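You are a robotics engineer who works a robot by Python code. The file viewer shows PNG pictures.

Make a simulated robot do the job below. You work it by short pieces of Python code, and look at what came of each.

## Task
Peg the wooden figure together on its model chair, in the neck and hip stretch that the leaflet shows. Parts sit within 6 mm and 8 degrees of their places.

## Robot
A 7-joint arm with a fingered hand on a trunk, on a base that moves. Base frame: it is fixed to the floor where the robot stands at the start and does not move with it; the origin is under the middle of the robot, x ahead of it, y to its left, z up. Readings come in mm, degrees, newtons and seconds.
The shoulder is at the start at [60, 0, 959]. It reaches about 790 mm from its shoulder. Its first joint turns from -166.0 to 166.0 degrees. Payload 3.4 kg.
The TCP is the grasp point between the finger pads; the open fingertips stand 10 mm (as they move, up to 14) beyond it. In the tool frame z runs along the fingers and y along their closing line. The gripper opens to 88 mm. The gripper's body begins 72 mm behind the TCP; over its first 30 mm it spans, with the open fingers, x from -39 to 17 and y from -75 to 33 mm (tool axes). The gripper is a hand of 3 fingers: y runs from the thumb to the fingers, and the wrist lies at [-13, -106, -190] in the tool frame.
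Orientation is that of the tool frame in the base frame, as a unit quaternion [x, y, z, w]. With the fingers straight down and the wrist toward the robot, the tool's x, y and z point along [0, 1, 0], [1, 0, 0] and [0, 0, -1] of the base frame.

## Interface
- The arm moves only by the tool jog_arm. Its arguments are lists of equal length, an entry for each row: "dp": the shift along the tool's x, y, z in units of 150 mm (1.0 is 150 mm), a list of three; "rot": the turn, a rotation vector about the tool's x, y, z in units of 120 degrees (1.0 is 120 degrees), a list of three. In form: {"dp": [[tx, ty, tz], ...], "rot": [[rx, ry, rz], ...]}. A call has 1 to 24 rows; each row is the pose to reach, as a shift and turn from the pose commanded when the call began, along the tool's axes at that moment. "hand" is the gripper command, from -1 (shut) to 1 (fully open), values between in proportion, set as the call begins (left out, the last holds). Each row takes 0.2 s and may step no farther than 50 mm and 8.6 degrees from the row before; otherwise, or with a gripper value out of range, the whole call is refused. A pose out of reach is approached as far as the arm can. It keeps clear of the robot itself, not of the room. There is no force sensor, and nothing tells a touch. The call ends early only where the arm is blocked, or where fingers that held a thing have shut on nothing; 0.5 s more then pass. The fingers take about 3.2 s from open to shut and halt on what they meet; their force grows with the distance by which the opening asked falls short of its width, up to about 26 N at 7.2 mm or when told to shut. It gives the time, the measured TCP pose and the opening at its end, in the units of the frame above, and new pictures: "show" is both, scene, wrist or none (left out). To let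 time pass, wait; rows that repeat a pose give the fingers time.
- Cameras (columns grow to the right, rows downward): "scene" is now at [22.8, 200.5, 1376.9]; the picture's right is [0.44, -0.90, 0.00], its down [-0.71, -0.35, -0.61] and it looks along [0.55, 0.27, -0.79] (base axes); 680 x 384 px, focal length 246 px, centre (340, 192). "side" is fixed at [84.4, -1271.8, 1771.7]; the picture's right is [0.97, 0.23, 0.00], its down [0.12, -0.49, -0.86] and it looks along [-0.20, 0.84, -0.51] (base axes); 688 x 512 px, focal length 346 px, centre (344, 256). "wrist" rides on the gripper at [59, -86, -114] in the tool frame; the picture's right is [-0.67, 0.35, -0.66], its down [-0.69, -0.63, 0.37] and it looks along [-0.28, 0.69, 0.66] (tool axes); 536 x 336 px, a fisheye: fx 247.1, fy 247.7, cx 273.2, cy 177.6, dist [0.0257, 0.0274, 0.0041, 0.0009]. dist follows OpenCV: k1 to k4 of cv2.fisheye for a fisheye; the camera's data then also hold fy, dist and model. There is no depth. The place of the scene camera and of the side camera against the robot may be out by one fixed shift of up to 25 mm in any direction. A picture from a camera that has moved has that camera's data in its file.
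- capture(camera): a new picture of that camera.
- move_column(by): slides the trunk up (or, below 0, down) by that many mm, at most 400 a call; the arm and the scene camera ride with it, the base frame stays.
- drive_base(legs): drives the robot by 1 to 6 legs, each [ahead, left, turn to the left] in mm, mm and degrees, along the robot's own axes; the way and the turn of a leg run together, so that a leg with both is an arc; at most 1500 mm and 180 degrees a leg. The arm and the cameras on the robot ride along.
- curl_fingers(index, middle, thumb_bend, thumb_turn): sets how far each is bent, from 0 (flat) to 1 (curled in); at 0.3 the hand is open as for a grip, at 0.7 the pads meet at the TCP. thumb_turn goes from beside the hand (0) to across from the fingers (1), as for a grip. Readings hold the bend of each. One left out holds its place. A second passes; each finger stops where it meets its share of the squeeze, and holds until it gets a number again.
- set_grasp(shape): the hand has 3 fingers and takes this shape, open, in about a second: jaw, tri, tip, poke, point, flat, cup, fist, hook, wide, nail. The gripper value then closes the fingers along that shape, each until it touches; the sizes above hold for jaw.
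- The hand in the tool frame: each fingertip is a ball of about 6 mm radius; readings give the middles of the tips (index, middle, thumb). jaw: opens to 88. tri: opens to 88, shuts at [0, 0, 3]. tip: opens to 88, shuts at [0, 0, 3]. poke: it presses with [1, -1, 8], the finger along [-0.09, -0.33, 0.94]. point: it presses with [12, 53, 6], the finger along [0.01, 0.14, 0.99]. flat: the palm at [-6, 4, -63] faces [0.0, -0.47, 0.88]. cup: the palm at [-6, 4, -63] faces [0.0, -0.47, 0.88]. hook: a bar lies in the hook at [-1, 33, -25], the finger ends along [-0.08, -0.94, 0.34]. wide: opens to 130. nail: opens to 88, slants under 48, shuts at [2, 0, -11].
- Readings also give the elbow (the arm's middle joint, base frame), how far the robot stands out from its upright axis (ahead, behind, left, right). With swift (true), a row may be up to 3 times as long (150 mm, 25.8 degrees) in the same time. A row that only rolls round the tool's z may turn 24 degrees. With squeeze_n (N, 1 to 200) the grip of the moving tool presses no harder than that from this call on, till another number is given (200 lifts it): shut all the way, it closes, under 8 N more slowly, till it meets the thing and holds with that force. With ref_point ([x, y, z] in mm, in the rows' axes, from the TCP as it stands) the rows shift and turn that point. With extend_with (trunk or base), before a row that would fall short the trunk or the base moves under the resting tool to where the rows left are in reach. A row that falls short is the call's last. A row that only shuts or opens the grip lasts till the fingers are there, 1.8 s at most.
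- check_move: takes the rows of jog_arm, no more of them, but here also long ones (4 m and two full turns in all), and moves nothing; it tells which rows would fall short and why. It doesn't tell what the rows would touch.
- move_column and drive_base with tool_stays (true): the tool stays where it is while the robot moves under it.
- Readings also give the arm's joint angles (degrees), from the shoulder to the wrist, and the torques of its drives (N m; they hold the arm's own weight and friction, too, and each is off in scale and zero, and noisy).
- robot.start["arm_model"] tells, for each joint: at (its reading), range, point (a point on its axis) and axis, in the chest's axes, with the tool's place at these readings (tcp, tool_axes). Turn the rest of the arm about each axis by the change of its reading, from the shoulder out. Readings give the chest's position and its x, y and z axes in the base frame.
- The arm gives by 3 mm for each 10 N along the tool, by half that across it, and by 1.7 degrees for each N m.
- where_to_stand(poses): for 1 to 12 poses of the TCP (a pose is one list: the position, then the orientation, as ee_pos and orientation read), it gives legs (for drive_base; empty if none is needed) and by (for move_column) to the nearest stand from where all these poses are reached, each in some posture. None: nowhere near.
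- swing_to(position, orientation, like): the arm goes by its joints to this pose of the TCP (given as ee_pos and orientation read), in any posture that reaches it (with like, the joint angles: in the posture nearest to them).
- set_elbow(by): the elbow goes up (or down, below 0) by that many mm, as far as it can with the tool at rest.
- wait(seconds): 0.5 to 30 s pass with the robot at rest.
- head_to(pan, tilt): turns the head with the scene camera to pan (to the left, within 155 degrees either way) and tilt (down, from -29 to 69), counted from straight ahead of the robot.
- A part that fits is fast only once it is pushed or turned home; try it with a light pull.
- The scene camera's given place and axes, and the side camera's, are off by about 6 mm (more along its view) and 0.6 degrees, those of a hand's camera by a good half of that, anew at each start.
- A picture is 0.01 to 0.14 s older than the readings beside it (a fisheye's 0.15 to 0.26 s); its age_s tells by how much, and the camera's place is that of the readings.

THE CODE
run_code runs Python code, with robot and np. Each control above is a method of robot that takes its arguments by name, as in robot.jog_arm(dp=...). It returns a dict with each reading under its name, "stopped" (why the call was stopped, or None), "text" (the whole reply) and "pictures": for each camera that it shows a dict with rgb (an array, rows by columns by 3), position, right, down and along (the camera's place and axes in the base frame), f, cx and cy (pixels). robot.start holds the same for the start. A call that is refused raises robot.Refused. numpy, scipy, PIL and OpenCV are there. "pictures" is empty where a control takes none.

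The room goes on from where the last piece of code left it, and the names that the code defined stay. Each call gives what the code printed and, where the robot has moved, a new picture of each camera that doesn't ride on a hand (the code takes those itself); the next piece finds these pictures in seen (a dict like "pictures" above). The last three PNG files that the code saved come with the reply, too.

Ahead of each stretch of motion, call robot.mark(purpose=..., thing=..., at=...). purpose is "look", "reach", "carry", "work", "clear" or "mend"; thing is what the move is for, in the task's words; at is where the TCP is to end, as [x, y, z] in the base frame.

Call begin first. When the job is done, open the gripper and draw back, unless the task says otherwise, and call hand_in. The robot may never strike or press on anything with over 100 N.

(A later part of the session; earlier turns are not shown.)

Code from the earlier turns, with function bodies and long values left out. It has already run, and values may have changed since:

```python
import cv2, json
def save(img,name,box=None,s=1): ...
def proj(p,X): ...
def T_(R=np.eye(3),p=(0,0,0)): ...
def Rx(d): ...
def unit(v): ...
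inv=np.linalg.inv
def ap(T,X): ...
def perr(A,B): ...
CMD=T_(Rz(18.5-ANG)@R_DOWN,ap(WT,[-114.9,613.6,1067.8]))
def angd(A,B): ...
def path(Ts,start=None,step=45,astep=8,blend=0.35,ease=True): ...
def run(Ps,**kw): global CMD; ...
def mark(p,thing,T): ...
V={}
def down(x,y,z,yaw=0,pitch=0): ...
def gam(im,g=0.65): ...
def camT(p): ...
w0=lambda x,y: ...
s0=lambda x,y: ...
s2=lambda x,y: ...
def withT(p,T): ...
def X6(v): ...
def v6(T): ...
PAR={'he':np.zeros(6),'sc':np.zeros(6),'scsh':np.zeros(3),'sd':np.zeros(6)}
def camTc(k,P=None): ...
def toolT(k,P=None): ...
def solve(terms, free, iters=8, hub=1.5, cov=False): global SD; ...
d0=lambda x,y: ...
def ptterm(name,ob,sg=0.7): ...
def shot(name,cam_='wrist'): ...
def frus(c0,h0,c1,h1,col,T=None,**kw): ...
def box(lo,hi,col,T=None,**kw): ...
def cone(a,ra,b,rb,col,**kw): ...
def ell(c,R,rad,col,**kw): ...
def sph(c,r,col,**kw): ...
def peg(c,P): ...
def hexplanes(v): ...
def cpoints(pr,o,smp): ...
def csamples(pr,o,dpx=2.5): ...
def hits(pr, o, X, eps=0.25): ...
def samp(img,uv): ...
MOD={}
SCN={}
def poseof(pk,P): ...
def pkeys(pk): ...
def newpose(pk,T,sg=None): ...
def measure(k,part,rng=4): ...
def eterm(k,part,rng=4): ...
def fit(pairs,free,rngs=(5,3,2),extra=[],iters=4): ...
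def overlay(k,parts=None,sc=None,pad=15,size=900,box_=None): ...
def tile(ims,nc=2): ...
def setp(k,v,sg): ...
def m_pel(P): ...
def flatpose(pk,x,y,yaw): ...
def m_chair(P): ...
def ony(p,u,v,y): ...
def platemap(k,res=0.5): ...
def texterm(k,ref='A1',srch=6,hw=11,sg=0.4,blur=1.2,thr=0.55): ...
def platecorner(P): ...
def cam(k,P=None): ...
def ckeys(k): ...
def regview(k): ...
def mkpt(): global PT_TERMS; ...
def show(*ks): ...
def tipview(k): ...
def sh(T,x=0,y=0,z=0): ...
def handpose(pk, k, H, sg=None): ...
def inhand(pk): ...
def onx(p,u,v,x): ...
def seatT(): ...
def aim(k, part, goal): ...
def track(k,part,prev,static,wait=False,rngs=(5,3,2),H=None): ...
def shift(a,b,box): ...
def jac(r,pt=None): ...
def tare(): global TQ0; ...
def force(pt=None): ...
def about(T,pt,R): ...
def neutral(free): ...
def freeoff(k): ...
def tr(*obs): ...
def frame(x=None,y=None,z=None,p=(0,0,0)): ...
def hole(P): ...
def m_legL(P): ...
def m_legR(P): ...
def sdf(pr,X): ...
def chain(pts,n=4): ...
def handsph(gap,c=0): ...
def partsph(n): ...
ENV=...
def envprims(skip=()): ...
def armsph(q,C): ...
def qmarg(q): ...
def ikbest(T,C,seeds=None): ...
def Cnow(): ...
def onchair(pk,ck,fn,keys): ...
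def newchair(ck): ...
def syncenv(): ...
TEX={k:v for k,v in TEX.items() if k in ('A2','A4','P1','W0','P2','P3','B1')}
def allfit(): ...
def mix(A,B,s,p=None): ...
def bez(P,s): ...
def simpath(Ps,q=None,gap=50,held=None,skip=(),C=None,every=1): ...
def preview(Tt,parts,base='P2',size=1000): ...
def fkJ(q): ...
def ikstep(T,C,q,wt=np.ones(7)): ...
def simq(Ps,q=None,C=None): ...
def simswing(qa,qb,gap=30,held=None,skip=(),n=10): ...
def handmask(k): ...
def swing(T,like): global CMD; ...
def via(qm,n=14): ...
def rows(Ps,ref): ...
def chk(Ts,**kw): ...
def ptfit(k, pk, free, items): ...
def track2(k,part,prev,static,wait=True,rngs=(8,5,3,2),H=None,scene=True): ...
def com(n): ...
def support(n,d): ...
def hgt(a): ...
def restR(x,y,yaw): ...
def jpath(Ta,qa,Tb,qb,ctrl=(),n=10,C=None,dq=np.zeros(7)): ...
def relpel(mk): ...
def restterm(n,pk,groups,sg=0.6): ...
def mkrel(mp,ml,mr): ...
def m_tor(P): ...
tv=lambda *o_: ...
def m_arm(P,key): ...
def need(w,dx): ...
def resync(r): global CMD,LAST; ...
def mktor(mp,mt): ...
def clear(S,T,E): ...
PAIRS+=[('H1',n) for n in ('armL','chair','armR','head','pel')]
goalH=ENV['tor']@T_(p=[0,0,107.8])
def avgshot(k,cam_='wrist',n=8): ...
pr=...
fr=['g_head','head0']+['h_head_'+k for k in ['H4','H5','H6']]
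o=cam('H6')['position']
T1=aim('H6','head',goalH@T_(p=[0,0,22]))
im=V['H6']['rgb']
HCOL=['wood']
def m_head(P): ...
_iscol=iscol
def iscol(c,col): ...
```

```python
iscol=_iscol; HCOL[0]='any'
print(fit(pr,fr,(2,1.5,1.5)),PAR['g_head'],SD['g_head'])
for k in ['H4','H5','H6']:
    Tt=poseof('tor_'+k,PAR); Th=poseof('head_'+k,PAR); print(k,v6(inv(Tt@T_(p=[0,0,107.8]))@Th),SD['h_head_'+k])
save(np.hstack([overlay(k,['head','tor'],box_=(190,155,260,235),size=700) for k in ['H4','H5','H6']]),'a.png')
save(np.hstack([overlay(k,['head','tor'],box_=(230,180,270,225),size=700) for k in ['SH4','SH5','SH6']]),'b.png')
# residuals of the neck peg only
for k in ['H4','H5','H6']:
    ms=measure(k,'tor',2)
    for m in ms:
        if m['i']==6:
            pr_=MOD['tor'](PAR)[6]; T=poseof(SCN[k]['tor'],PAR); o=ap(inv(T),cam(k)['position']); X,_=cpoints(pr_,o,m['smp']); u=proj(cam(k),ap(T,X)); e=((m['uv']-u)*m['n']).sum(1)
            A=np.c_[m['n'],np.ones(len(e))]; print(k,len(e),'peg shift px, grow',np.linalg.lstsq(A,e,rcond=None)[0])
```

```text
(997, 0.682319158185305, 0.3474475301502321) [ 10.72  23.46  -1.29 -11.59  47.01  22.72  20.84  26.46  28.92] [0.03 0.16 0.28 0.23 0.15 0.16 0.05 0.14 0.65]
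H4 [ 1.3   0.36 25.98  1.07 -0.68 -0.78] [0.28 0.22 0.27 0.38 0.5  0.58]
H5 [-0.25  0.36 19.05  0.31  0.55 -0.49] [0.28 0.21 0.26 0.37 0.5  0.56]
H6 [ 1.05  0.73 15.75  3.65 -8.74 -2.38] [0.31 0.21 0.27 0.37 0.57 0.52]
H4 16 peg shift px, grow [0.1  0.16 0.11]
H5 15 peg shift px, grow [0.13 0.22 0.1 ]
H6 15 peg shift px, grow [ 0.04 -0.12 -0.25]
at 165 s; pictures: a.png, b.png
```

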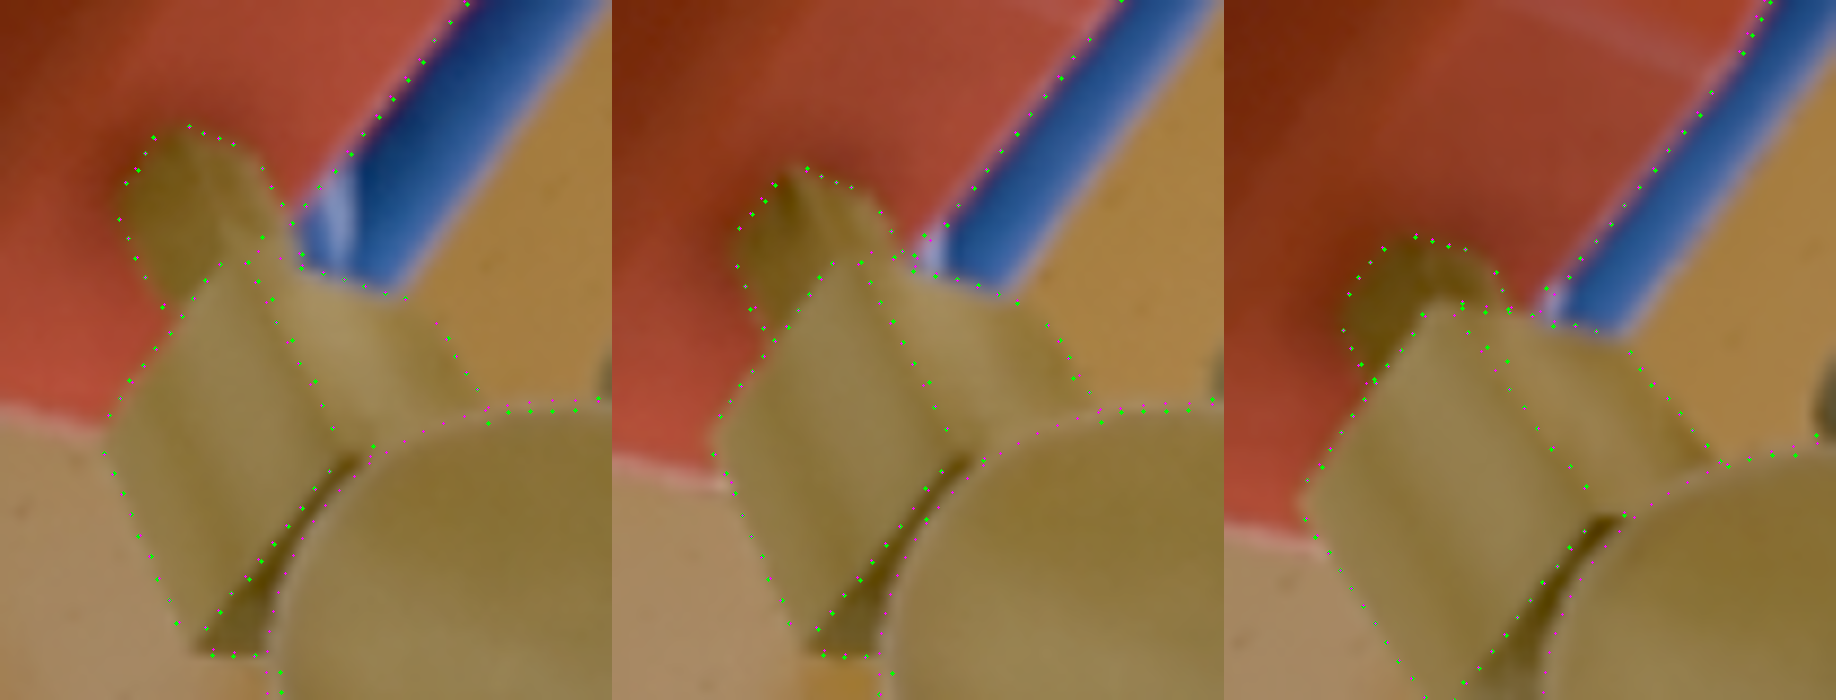

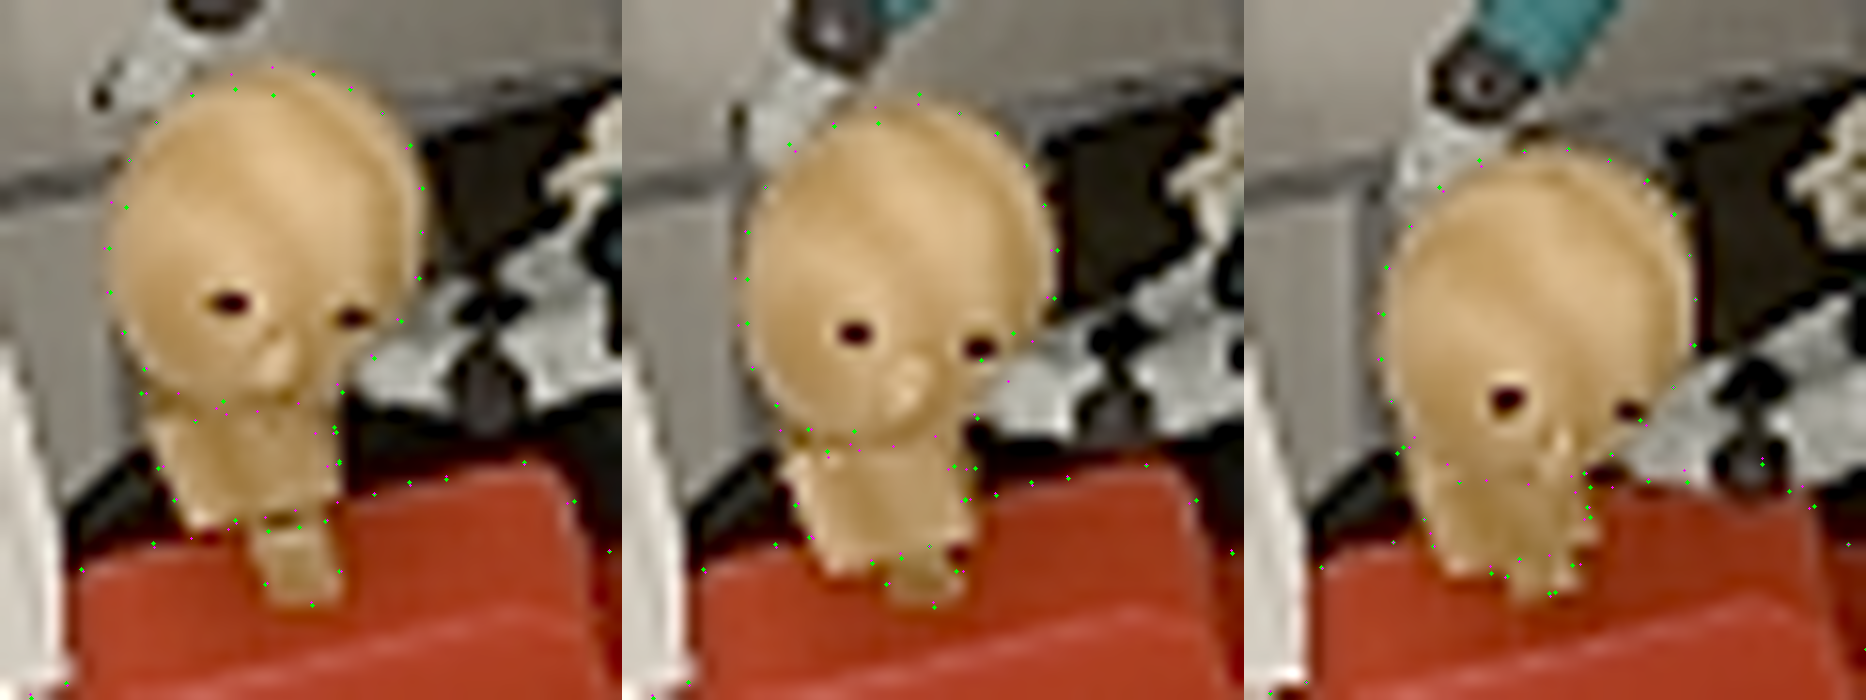

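```python
HCOL[0]='wood'
Th=poseof('head_H6',PAR); e=v6(inv(goalH)@Th); print(e)
print([j['range'] for j in robot.start['arm_model']['joints']] if 'joints' in robot.start['arm_model'] else robot.start['arm_model'])
for res in [(0,0,0),(0,-1.5,0),(0,-2.5,0),(1,-1.5,0),(1,-2.5,0),(-1,-1.5,0),(0,-3.5,0)]:
    T1=aim('H6','head',goalH@X6([0,0,21,*res]))
    q1=simq(path([T1],step=3,astep=1)); q2=simq(path([sh(T1,0,0,-8)],start=T1,step=2),q1[0]); q3=simq(path([sh(T1,0,0,-22)],start=T1,step=2),q1[0])
    print(res,q1,q2[0],q3[0])
```

```text
[ 2.49  1.26 15.76  3.19 -8.4  -1.75]
{'at': [-97.8, 18.25, 18.04, 67.29, -40.91, 108.7, 106.87], 'range': [[-164.0, 164.0], [-84.0, 118.0], [-147.0, 147.0], [2.0, 147.0], [-164.0, 164.0], [-115.0, 115.0], [-172.0, 172.0]], 'point': [[60.9, -1.0, -153.2], [61.1, -1.2, 0.3], [57.8, 23.0, 74.5], [35.5, 108.5, 237.5], [-1.1, 197.1, 280.8], [-88.2, 388.5, 300.5], [-46.2, 388.6, 244.5]], 'axis': [[-0.0011, 0.0012, -1.0], [-0.9907, -0.1357, 0.0009], [-0.0415, 0.3091, 0.9501], [-0.902, -0.4206, 0.0975], [-0.4125, 0.9062, 0.0935], [-0.7653, -0.289, -0.5752], [0.6004, 0.002, -0.7997]], 'slides': [False, False, False, False, False, False, False], 'tcp': [17.4, 401.7, 110.5], 'tool_axes': [[-0.0002, 1.0, 0.0024], [1.0, 0.0002, -0.0018], [-0.0018, 0.0024, -1.0]]}
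(0, 0, 0) (array([  9.,  52.,  52.,  50.,   0., 115., 143.]), np.float64(0.7), 0.0) [  9.  53.  51.  51.  -0. 114. 142.] [ 10.  53.  51.  54.  -1. 112. 141.]
(0, -1.5, 0) (array([ -2.,  44.,  23.,  52.,  17., 115., 132.]), np.float64(0.0), 0.0) [ -2.  44.  23.  54.  17. 114. 131.] [ -2.  44.  23.  56.  16. 111. 130.]
(0, -2.5, 0) (array([ -7.,  42.,  12.,  54.,  22., 115., 128.]), np.float64(0.0), 0.2) [ -7.  42.  12.  55.  22. 114. 127.] [ -7.  42.  12.  58.  22. 111. 126.]
(1, -1.5, 0) (array([ -4.,  43.,  18.,  53.,  20., 115., 130.]), np.float64(0.0), 0.0) [ -4.  43.  18.  54.  20. 114. 129.] [ -4.  43.  18.  57.  20. 112. 128.]
(1, -2.5, 0) (array([ -9.,  41.,   8.,  54.,  25., 115., 126.]), np.float64(0.0), 0.0) [ -9.  41.   8.  56.  25. 114. 125.] [ -9.  42.   8.  58.  24. 111. 124.]
(-1, -1.5, 0) (array([  0.,  46.,  30.,  51.,  12., 115., 135.]), np.float64(0.0), 0.0) [  1.  46.  30.  53.  12. 114. 134.] [  1.  46.  30.  55.  12. 111. 133.]
(0, -3.5, 0) (array([-12.,  40.,   3.,  55.,  27., 115., 125.]), np.float64(0.0), 0.3) [-12.  40.   3.  57.  27. 113. 124.] [-12.  40.   3.  59.  26. 111. 123.]
at 165 s; pictures: none, as the robot has not moved
```

```python
T1=aim('H6','head',goalH@X6([-0.5,0,21.5,0.5,-1.5,0]))
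mark('mend','head',T1)
r=run([sh(mix(CMD,T1,.2),0,0,2),sh(mix(CMD,T1,.6),0,0,1.5),T1,sh(T1,0,0,-3)])
def meas(k,prev,part,goalrel,static=('chair','pel','legR'),wait=True,rngs=(8,5,3,2)):
    track2(k,part,prev,['tor',*static],wait=wait,rngs=rngs)
    newpose('tor_'+k,ENV['tor'],[1,1,.3,2,2,2]); SCN[k]['tor']=SCN['S'+k]['tor']='tor_'+k
    TEX[k]=texterm(k)
    pr=[(kk,n) for kk in (k,'S'+k) for n in [part,'tor',*static]]
    r_=fit(pr,['v_'+k,'v_S'+k,'tor_'+k,'h_'+part+'_'+k],(3,2),[TEX[k]])
    Tt=poseof('tor_'+k,PAR); Th=poseof(part+'_'+k,PAR)
    print(k,r_,'tor',PAR['tor_'+k],'tool',perr(toolT(k),V[k]['cmd']),'\n  peg top',ap(Tt@goalrel,[0,0,15.6]).round(2),'slip',PAR['h_'+part+'_'+k],'\n  REL',v6(inv(Tt@goalrel)@Th),SD['h_'+part+'_'+k])
    return Tt@goalrel,Th
gH,Th=meas('H7','H6','head',T_(p=[0,0,107.8]))
save(np.hstack([overlay('H7',['head','tor'],box_=(180,145,300,265),size=800),overlay('SH7',['head','tor'],box_=(225,180,275,230),size=800)]),'a.png')
```

```text
t 165.7 stopped None pos [ 618.26  427.57 1110.7 ] err [ 1.69  0.07  0.5  -0.26  0.    0.15] gap 34.3 
 q [-2.2, 44.6, 22.2, 51.8, 17.2, 115.2, 131.0] tq [-0.05, -9.67, 1.28, -5.8, 0.37, 0.14, -0.05] 
 tips [[5.5, 19.9, 3.0], [-8.7, 23.4, 2.6], [-0.3, -26.5, 1.8]] elbow [ 434.11  237.35 1262.4 ]
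t 166.2 stopped None pos [ 618.42  427.41 1110.6 ] err [ 1.85 -0.09  0.4  -0.21 -0.1   0.35] gap 34.3 
 q [-2.2, 44.6, 22.2, 51.9, 17.3, 115.1, 130.9] tq [-0.49, -10.3, 1.17, -5.74, 0.47, 0.16, -0.03] 
 tips [[5.5, 19.9, 3.0], [-8.7, 23.4, 2.6], [-0.3, -26.5, 1.8]] elbow [ 434.11  237.35 1262.4 ]
H7 tool err by camera [ 0.57  0.83 -0.27 -0.29  0.04  0.27]
part fit (43, 1.0440989970319787, 0.24117862073951132) slip [ 1.22 -1.54  1.21 -0.51 -0.88  6.16] sd [0.94 1.06 0.85 1.16 0.89 2.33] 
view fit (320, 0.614357357280682, 0.29815087442947685) tool err [ 0.81  0.35  0.34 -0.37  0.41  0.23] sd [0.18 0.16 0.24 0.04 0.05 0.04]
with scene (71, 0.6303093405537488, 0.30852332138478755) [-0.49  2.98 -0.63  2.62 -0.49 -5.27]
tips in part [[-7.4, -26.5, 26.3], [-19.4, -25.9, 34.6], [19.5, 0.4, 53.6]]
H7 (590, 0.648040457839824, 0.2833468564955557) tor [ 0.85 -0.52 -0.21 -0.34  0.03  0.48] tool [ 0.51  0.11  0.19 -0.31  0.38  0.23] 
  peg top [ 615.07  444.5  1066.07] slip [ 0.42  1.43  0.63  2.27 -0.99  0.61] 
  REL [-0.25  1.32 19.32  2.95 -2.14  0.35] [0.46 0.49 0.37 0.61 0.66 1.42]
at 166 s; pictures: scene, side, a.png
```

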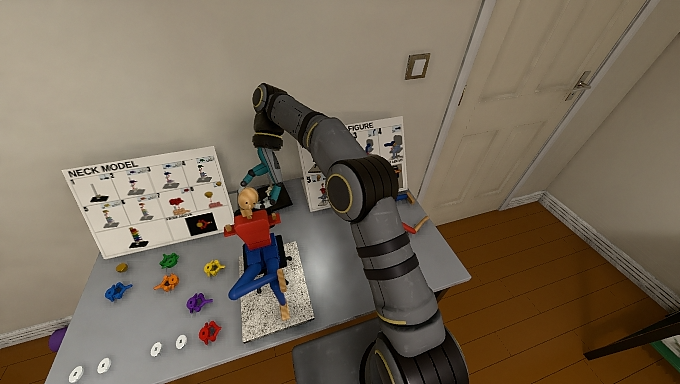

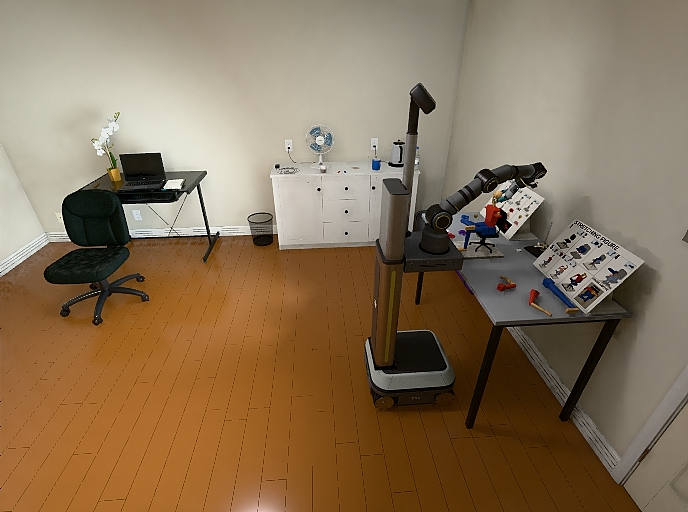

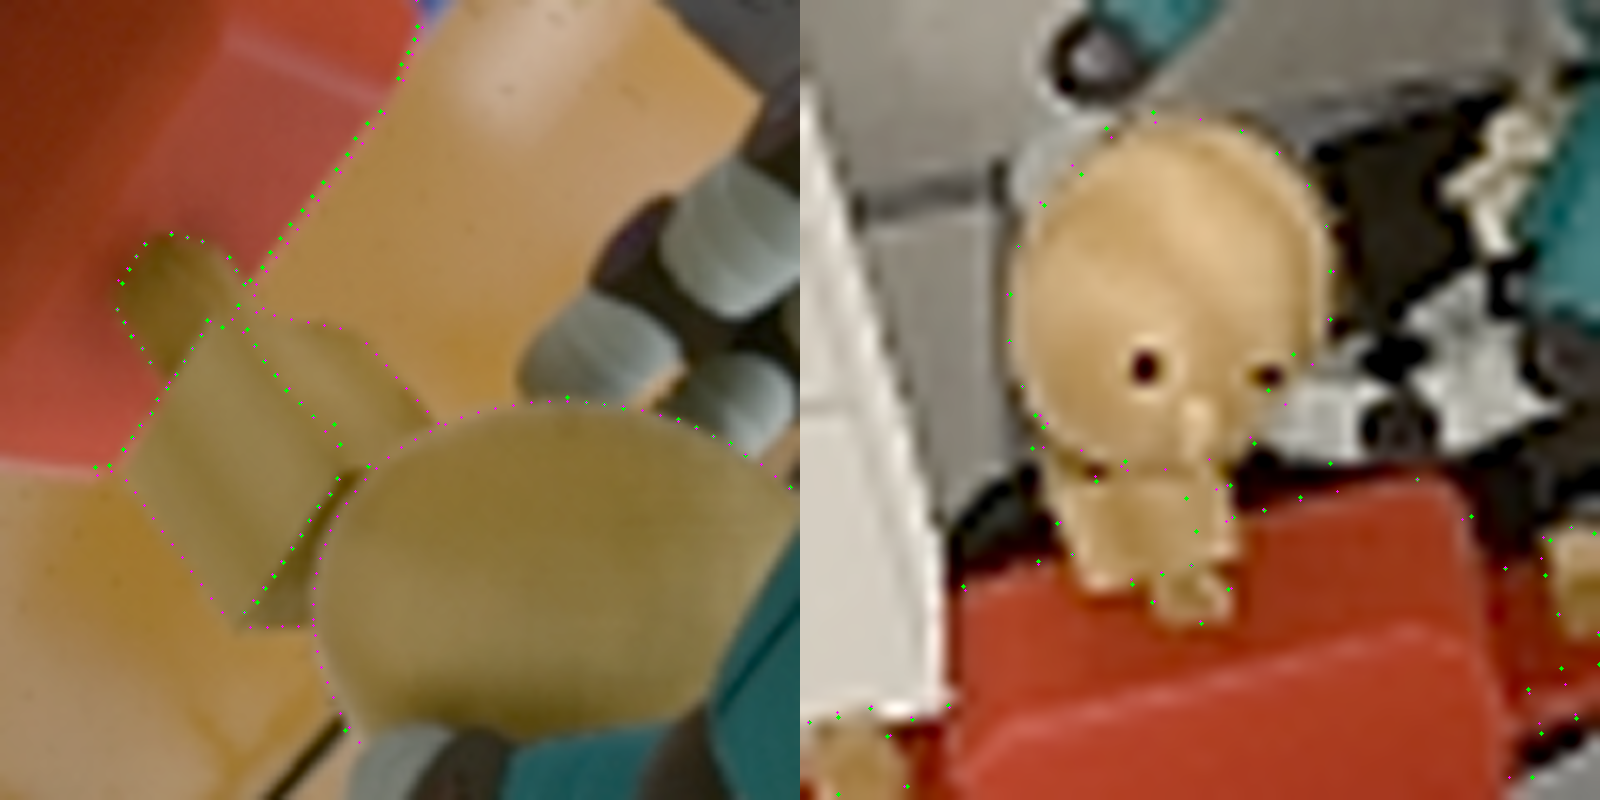

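```python
avgshot('H7',n=12); avgshot('SH7','scene')
def refit(k,part,goalrel,static=('chair','pel','legR'),rngs=(2,1.5,1.5)):
    pr=[(kk,n) for kk in (k,'S'+k) for n in [part,'tor',*static]]
    r_=fit(pr,['v_'+k,'v_S'+k,'tor_'+k,'h_'+part+'_'+k],rngs,[TEX[k]])
    Tt=poseof('tor_'+k,PAR); Th=poseof(part+'_'+k,PAR)
    print(k,r_,'tor',PAR['tor_'+k],'tool',perr(toolT(k),V[k]['cmd']),'\n  peg top',ap(Tt@goalrel,[0,0,15.6]).round(2),'slip',PAR['h_'+part+'_'+k],'\n  REL',v6(inv(Tt@goalrel)@Th),SD['h_'+part+'_'+k])
    return Tt@goalrel,Th
NECK=T_(p=[0,0,107.8])
HCOL[0]='any'; PAR['h_head_H7'][:]=0
refit('H7','head',NECK)
o1=overlay('H7',['head','tor'],box_=(180,160,260,240),size=800)
def chroma(k):
    f=V[k]['f32']; c=(f[...,1]+1)/(f[...,0]+1); return c
c=chroma('H7'); im=np.clip((c-0.55)/0.22*255,0,255).astype(np.uint8)
c6=np.clip((chroma('H6')-0.55)/0.22*255,0,255).astype(np.uint8)
o2=cv2.resize(np.dstack([im,im,im])[160:240,180:260],None,fx=10,fy=10,interpolation=cv2.INTER_CUBIC)
for m in measure('H7','head',2):
    for u in (m['all']-[180,160])*10: cv2.circle(o2,(int(u[0]),int(u[1])),2,(255,0,255),-1)
save(np.hstack([o1,o2]),'a.png')
save(np.dstack([im,c6,c6])[160:280,180:320],'b.png',None,7)
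```

```text
H7 noise 1.99 4.62
SH7 noise 1.08 0.92
H7 (614, 0.5756522432122242, 0.29224603159613183) tor [ 0.79 -0.56 -0.19 -0.33  0.2   0.48] tool [ 0.65  0.13  0.09 -0.33  0.41  0.22] 
  peg top [ 615.4   444.45 1066.09] slip [ 1.09  1.1   0.92  2.15 -1.96  0.88] 
  REL [ 0.19  1.05 19.49  2.8  -3.26  0.63] [0.35 0.21 0.25 0.18 0.45 0.56]
at 166 s; pictures: a.png, b.png
```

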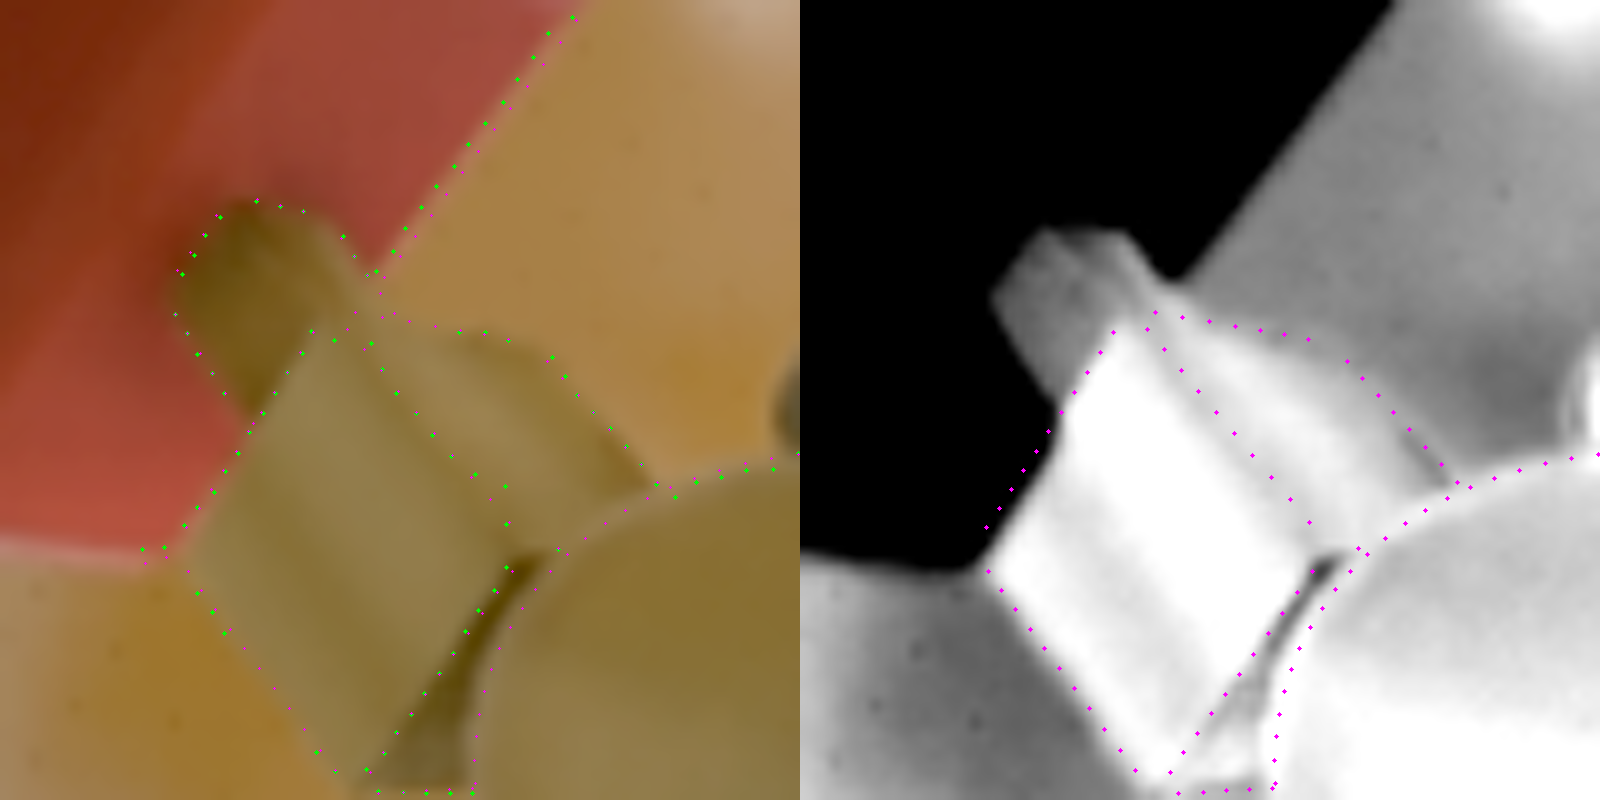

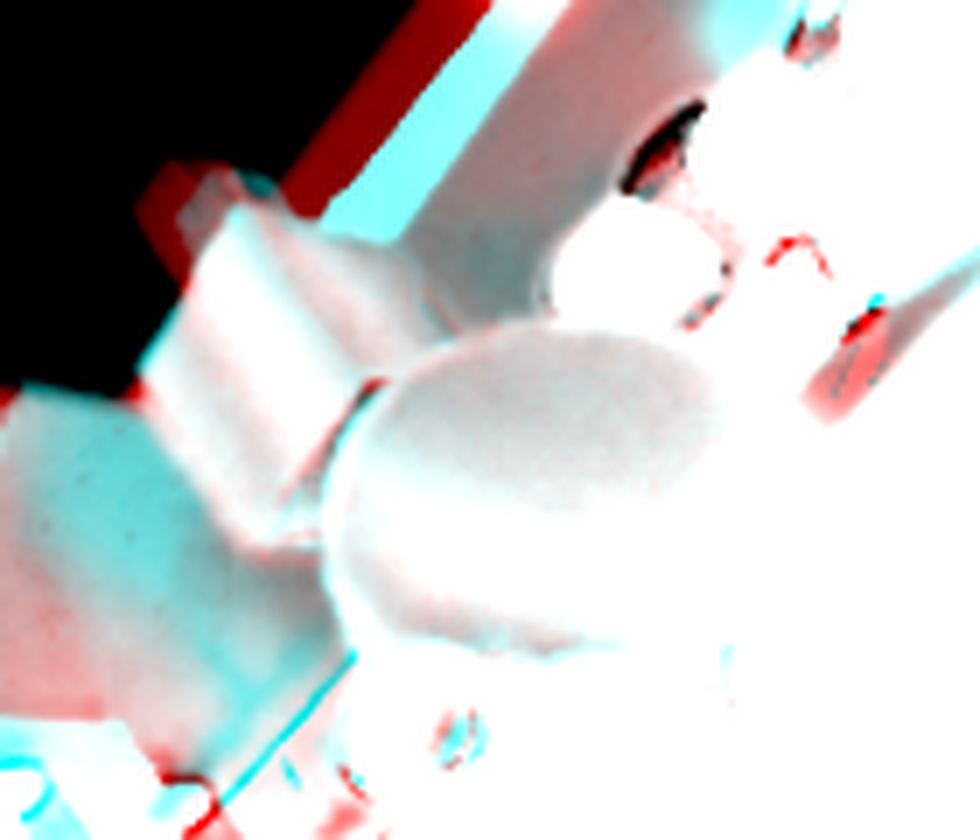

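```python
import matplotlib; matplotlib.use('Agg')
```

```text
Traceback (most recent call last):
  File "code103", line 2, in <module>
    import matplotlib; matplotlib.use('Agg')
    ^^^^^^^^^^^^^^^^^
ModuleNotFoundError: No module named 'matplotlib'
at 166 s; pictures: none, as the robot has not moved
```

```python
def rect(k,T,half=24,z0=-22,z1=32,res=.06):
    # view resampled on a vertical plane through T's axis that faces the camera
    o=cam(k)['position']; c=T[:3,3]; d=unit(c-o); ex=unit(np.cross(d,T[:3,2])); ey=np.cross(ex,d)
    xs=np.arange(-half,half,res); ys=np.arange(z1,z0,-res)
    X=c+xs[None,:,None]*ex+ys[:,None,None]*ey; uv=proj(cam(k),X.reshape(-1,3)).reshape(len(ys),len(xs),2)
    im=samp(V[k]['f32'],uv); 
    def to(Y):
        Y=np.atleast_2d(Y); Y=o+(Y-o)*(((c-o)@d)/((Y-o)@d))[:,None]; return np.c_[((Y-c)@ex+half)/res,(z1-(Y-c)@ey)/res]
    return im,to
def enh(im):
    m=im.mean(-1,keepdims=True); ch=im/(m+8); ch=ch-np.array([1.42,1.0,.36]); return np.clip(128+ch*330+(m-68)*1.8,0,255).astype(np.uint8)
out=[]
for k in ['H5','H6','H7']:
    Tg=poseof('tor_'+k,PAR)@NECK; Th=poseof('head_'+k,PAR)
    im,to=rect(k,Tg@T_(p=[0,0,15.6]),res=.075); im=np.ascontiguousarray(enh(im))
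    for T,h,zs in [(Tg,4.93,[0,6]),(Th,PAR['g_head'][0],[0,8,16,PAR['g_head'][1]])]:
        for z in zs:
            for u in to(ap(T,[[h,h,z],[h,-h,z],[-h,-h,z],[h,0,z],[0,-h,z]])): cv2.circle(im,(int(u[0]),int(u[1])),3,(0,0,0),-1)
    out.append(im)
save(np.hstack(out),'a.png')
```

```text
at 166 s; pictures: a.png
```

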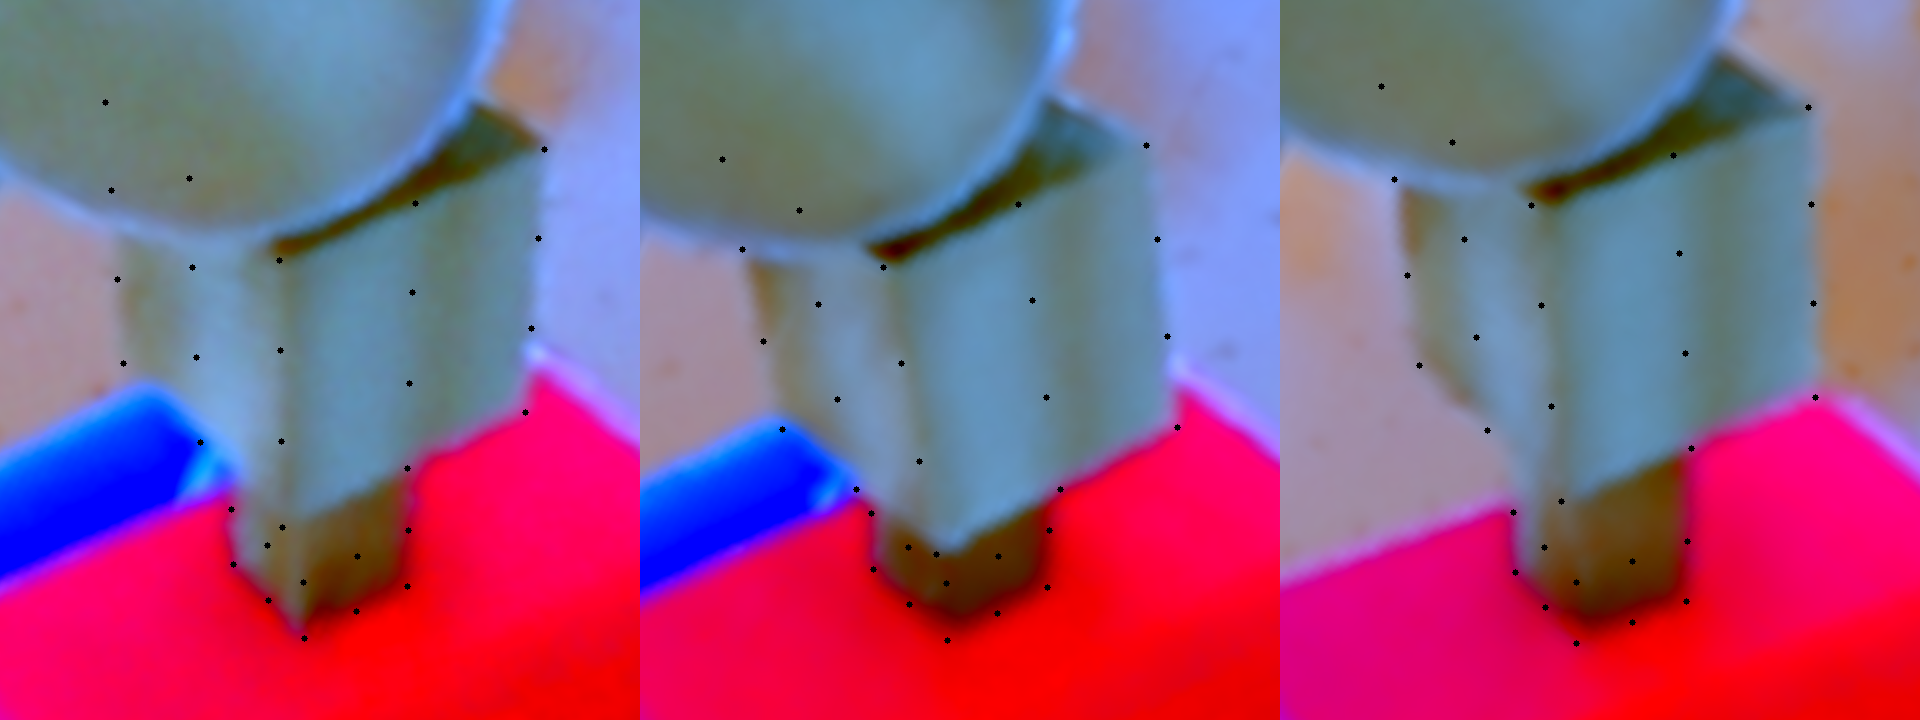

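```python
mark('work','head',sh(CMD,0,0,-20))
r=run([sh(CMD,-0.3,-1.4,-2.2)])
def meas(k,prev,part,goalrel,static=('chair','pel','legR'),wait=True,rngs=(5,3,2),n=6):
    track2(k,part,prev,['tor',*static],wait=wait,rngs=rngs)
    if n: avgshot(k,n=n)
    newpose('tor_'+k,ENV['tor'],[1,1,.3,2,2,2]); SCN[k]['tor']=SCN['S'+k]['tor']='tor_'+k
    TEX[k]=texterm(k)
    return refit(k,part,goalrel,static,(3,2,1.5))
def neckview(ks):
    out=[]
    for k in ks:
        Tg=poseof('tor_'+k,PAR)@NECK; Th=poseof('head_'+k,PAR)
        im,to=rect(k,Tg@T_(p=[0,0,15.6]),res=.075,z0=-28); im=np.ascontiguousarray(enh(im))
        for T,h,zs in [(Tg,4.93,[0,6]),(Th,PAR['g_head'][0],[0,8,16,PAR['g_head'][1]])]:
            for z in zs:
                for u in to(ap(T,[[h,h,z],[h,-h,z],[-h,-h,z],[h,0,z],[0,-h,z]])): cv2.circle(im,(int(u[0]),int(u[1])),3,(0,0,0),-1)
        out.append(im)
    return np.hstack(out)
gH,Th=meas('H8','H7','head',NECK,rngs=(2,2))
save(neckview(['H7','H8']),'a.png')
```

```text
t 166.9 stopped None pos [ 615.85  425.61 1108.8 ] err [-0.42 -0.49  0.8  -0.24 -0.05  0.25] gap 34.3 
 q [-1.8, 44.1, 22.1, 53.0, 17.2, 114.6, 130.4] tq [0.05, -10.3, 0.97, -5.76, 0.42, 0.11, -0.08] 
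 tips [[5.5, 19.9, 3.0], [-8.7, 23.4, 2.6], [-0.3, -26.5, 1.8]] elbow [ 435.58  236.04 1264.5 ]
t 167.4 stopped None pos [ 615.88  425.7  1108.7 ] err [-0.39 -0.4   0.7  -0.21 -0.1   0.35] gap 34.3 
 q [-1.8, 44.1, 22.1, 53.0, 17.2, 114.6, 130.4] tq [-0.38, -9.92, 0.9, -5.98, 0.48, 0.17, -0.06] 
 tips [[5.5, 19.9, 3.0], [-8.7, 23.4, 2.6], [-0.3, -26.5, 1.8]] elbow [ 435.58  236.04 1264.5 ]
H8 tool err by camera [-0.75 -1.14  0.48 -0.29 -0.02  0.15]
part fit (86, 0.9414266304757325, 0.5043158264442179) slip [ 0.28 -0.16  0.4  -0.03  0.46  0.36] sd [0.45 0.27 0.36 0.18 0.49 0.54] 
view fit (344, 0.6666950912815282, 0.3361240595360147) tool err [ 0.11 -0.58  0.85 -0.3   0.39  0.22] sd [0.18 0.15 0.24 0.04 0.05 0.04]
with scene (119, 0.8802804419489911, 0.47395998679257656) [-0.59  0.4  -0.57  0.01 -0.49  0.05]
tips in part [[-7.6, -26.4, 26.2], [-19.5, -25.7, 34.7], [19.9, 0.2, 53.2]]
H8 noise 9.54 1.94
H8 (631, 0.6108338477685752, 0.2955507313503923) tor [ 0.66 -0.5  -0.19 -0.3  -0.01  0.51] tool [-0.33 -0.64  0.95 -0.29  0.32  0.22] 
  peg top [ 614.81  444.43 1066.09] slip [-0.38  0.3  -0.21  0.03 -0.01  0.3 ] 
  REL [-0.86 -0.72 17.95  2.82 -3.16  0.9 ] [0.35 0.2  0.25 0.18 0.44 0.53]
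at 167 s; pictures: scene, side, a.png
```

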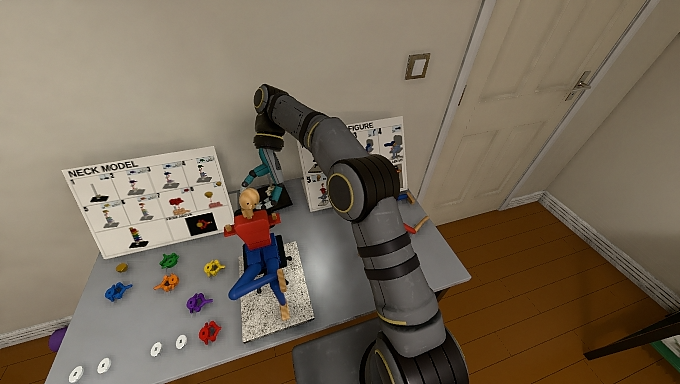

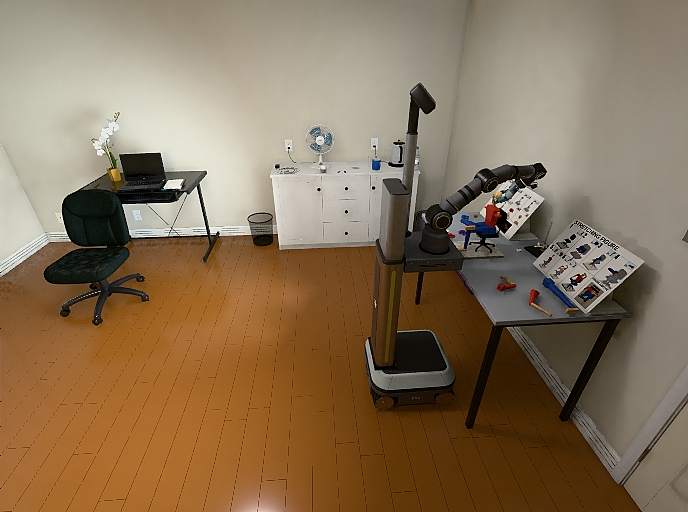

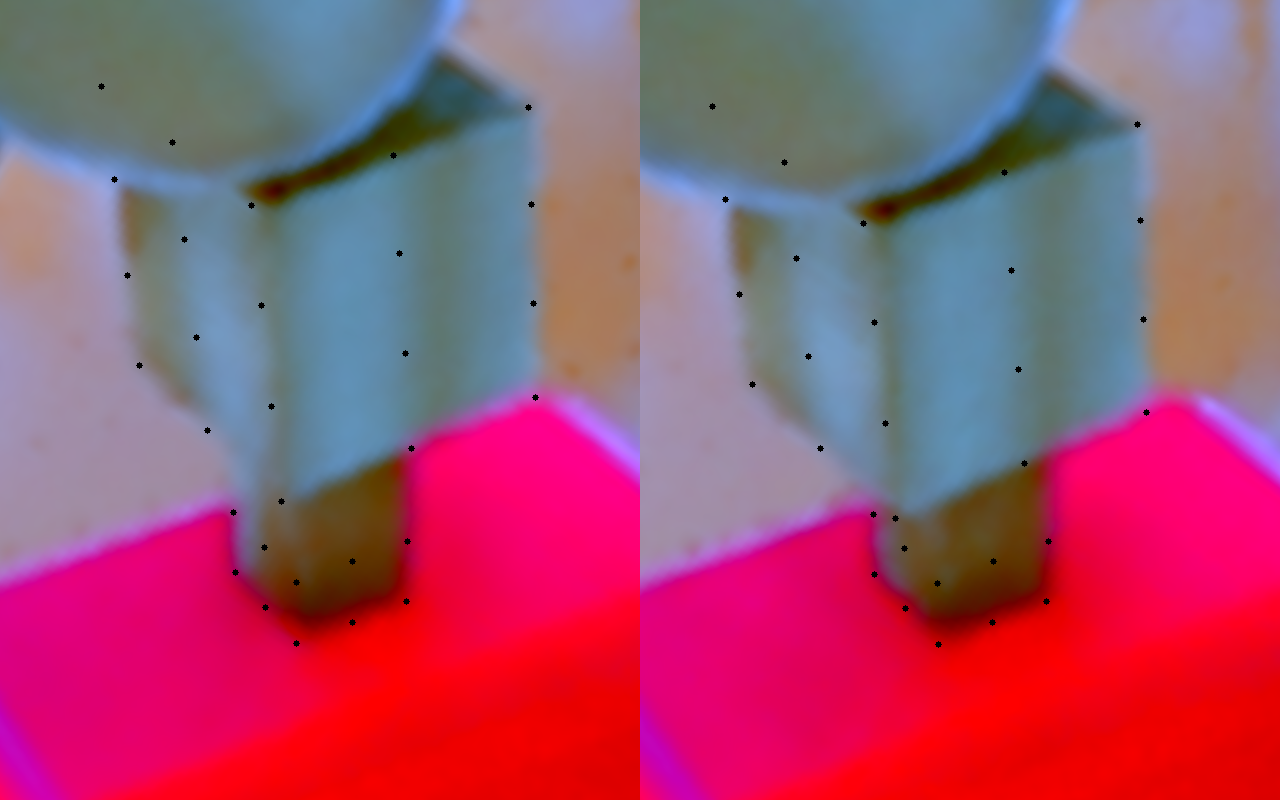

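```python
Tc=sh(CMD,0.5,0.8,0)
r=run([sh(Tc,0,0,-1),sh(Tc,0,0,-2.5),sh(Tc,0,0,-4),sh(Tc,0,0,-5.5)])
gH,Th=meas('H9','H8','head',NECK,rngs=(3,2,2))
save(neckview(['H8','H9']),'a.png')
```

```text
t 168.8 stopped None pos [ 616.51  426.34 1105.  ] err [-0.26 -0.56  2.5  -0.21 -0.1   0.35] gap 35.3 
 q [-2.0, 44.5, 22.0, 53.3, 17.1, 114.0, 130.2] tq [-0.37, -9.9, 1.01, -6.04, 0.46, 0.17, -0.04] 
 tips [[5.5, 19.9, 3.0], [-8.7, 23.4, 2.6], [-0.3, -26.5, 1.8]] elbow [ 438.14  236.49 1262.7 ]
t 169.3 stopped None pos [ 616.51  426.34 1105.1 ] err [-0.26 -0.56  2.6  -0.21 -0.1   0.35] gap 35.4 
 q [-2.0, 44.5, 22.0, 53.3, 17.1, 114.0, 130.2] tq [-0.21, -10.02, 1.21, -6.01, 0.48, 0.15, -0.06] 
 tips [[3.9, 19.9, 2.9], [-8.7, 23.4, 2.6], [0.8, -26.1, 2.4]] elbow [ 438.14  236.49 1262.7 ]
H9 tool err by camera [ 0.98  0.01  1.94 -0.32  0.15  0.19]
part fit (85, 0.8080895422773562, 0.4178409291487268) slip [ 0.42 -0.66 -0.65 -1.01 -0.33 -0.64] sd [0.45 0.27 0.36 0.18 0.49 0.53] 
view fit (328, 0.6404835498441996, 0.27291221858905756) tool err [-0.01 -0.03  1.47 -0.27  0.37  0.28] sd [0.18 0.15 0.23 0.04 0.05 0.04]
with scene (116, 0.8490020243397232, 0.34797035468818255) [ 0.26 -0.06  0.16  0.07 -0.02 -0.09]
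tips in part [[-8.7, -26.1, 27.5], [-19.5, -25.9, 34.9], [19.8, 0.4, 52.3]]
H9 noise 1.99 8.43
H9 (625, 0.5967526028351772, 0.3004580436992761) tor [ 0.92 -0.42 -0.22 -0.28  0.03  0.5 ] tool [ 0.46  0.06  1.49 -0.3   0.43  0.27] 
  peg top [ 615.16  444.48 1066.06] slip [ 0.47 -0.56 -0.67 -0.87 -0.5  -0.8 ] 
  REL [ 0.58  0.16 12.35  1.97 -3.58  0.12] [0.34 0.19 0.24 0.18 0.44 0.52]
at 169 s; pictures: scene, side, a.png
```

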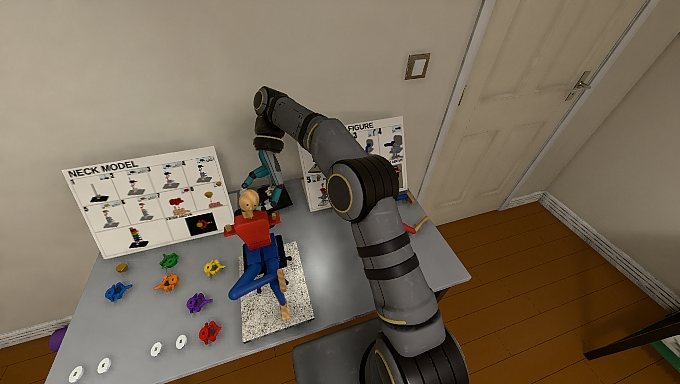

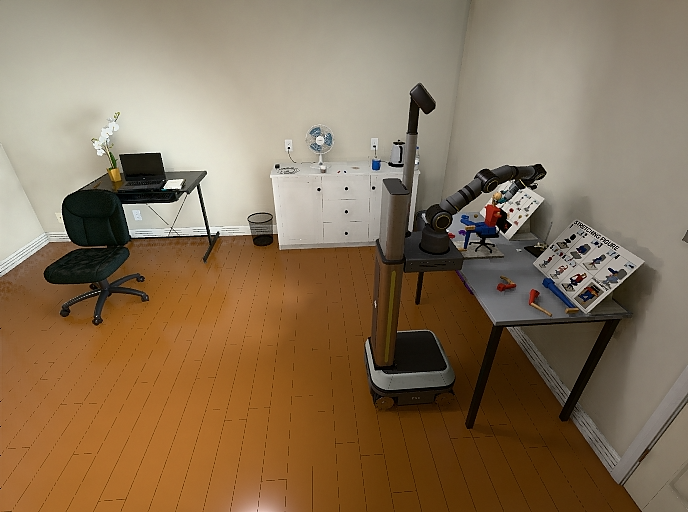

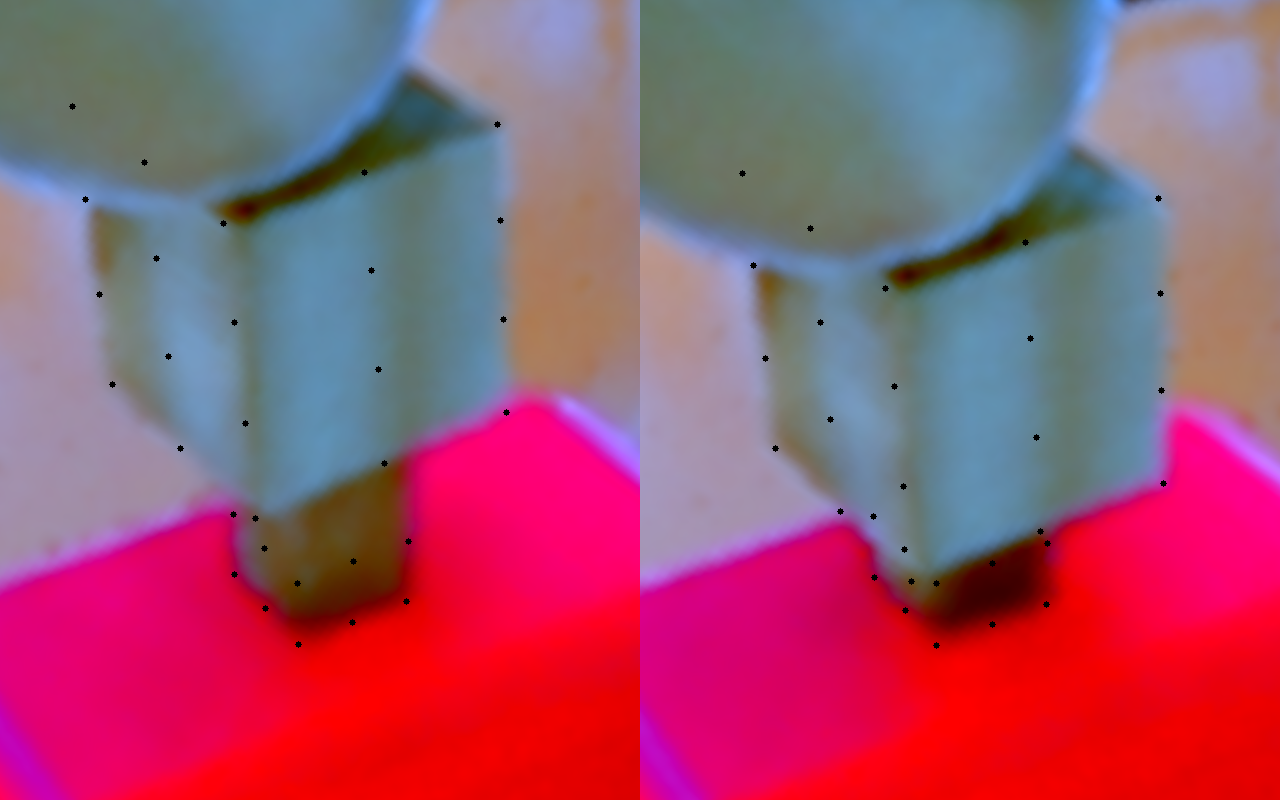

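```python
T1=aim('H9','head',gH@X6([0.2,0.1,-1,0.5,-0.8,0]))
Ps=[mix(CMD,T1,s) for s in (.2,.4,.6,.8,1)]
print(simq(Ps),(T1-CMD)[:3,3])
r=run(Ps)
gH,Th=meas('H10','H9','head',NECK,rngs=(4,3,2))
save(neckview(['H9','H10']),'a.png')
save(np.hstack([overlay('H10',['head','tor'],box_=(170,150,330,310),size=800),overlay('SH10',['head','tor'],box_=(225,180,275,230),size=800)]),'b.png')
```

```text
(array([ -3.,  47.,  22.,  52.,  17., 115., 132.]), np.float64(0.0), 0.2) [  1.47   1.04 -13.  ]
t 170.9 stopped None pos [ 619.65  427.65 1091.8 ] err [ 1.41 -0.29  2.29 -0.24  0.08  0.12] gap 35.9 
 q [0.9, 49.5, 30.7, 50.2, 11.3, 115.4, 135.2] tq [0.0, -9.27, 1.48, -5.54, 0.05, 0.06, 0.06] 
 tips [[3.9, 19.9, 2.9], [-8.7, 23.4, 2.6], [0.2, -27.7, 1.8]] elbow [ 449.62  231.35 1245.2 ]
t 171.4 stopped None pos [ 619.75  427.62 1091.7 ] err [ 1.5  -0.32  2.19 -0.15  0.04  0.07] gap 35.9 
 q [0.9, 49.5, 30.7, 50.2, 11.3, 115.4, 135.2] tq [-0.47, -9.61, 1.1, -5.02, 0.12, 0.01, 0.0] 
 tips [[5.2, 20.4, 3.6], [-8.7, 23.4, 2.6], [-0.6, -27.3, 1.8]] elbow [ 449.62  231.35 1245.2 ]
H10 tool err by camera [ 0.37 -1.2   0.68 -0.22  0.07  0.13]
part fit (90, 0.9482530256164989, 0.4529523005531306) slip [ 0.5   0.91  1.18  0.76 -1.48  2.88] sd [0.43 0.27 0.33 0.21 0.51 0.58] 
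view fit (328, 0.6484989315429238, 0.317858870850995) tool err [ 0.09 -0.56  1.32 -0.32  0.44  0.06] sd [0.16 0.15 0.23 0.04 0.05 0.04]
with scene (126, 0.8959317051511122, 0.49679981083381175) [ 0.12 -0.02  0.15  0.07  0.06 -0.09]
tips in part [[-9.4, -26.3, 25.5], [-20.2, -25.5, 34.7], [20.9, -0.4, 52.5]]
H10 noise 5.0 6.52
H10 (621, 0.6205143355554656, 0.30434042593014815) tor [ 0.59 -0.47  0.04 -0.36 -0.14  0.6 ] tool [-0.44 -0.62  1.73 -0.31  0.32  0.06] 
  peg top [ 614.45  444.56 1066.32] slip [ 0.36  1.02  1.12  0.89 -1.32  2.78] 
  REL [ 0.43  0.37  0.09  1.41 -2.08  2.46] [0.33 0.2  0.24 0.19 0.43 0.55]
at 171 s; pictures: scene, side, a.png, b.png
```

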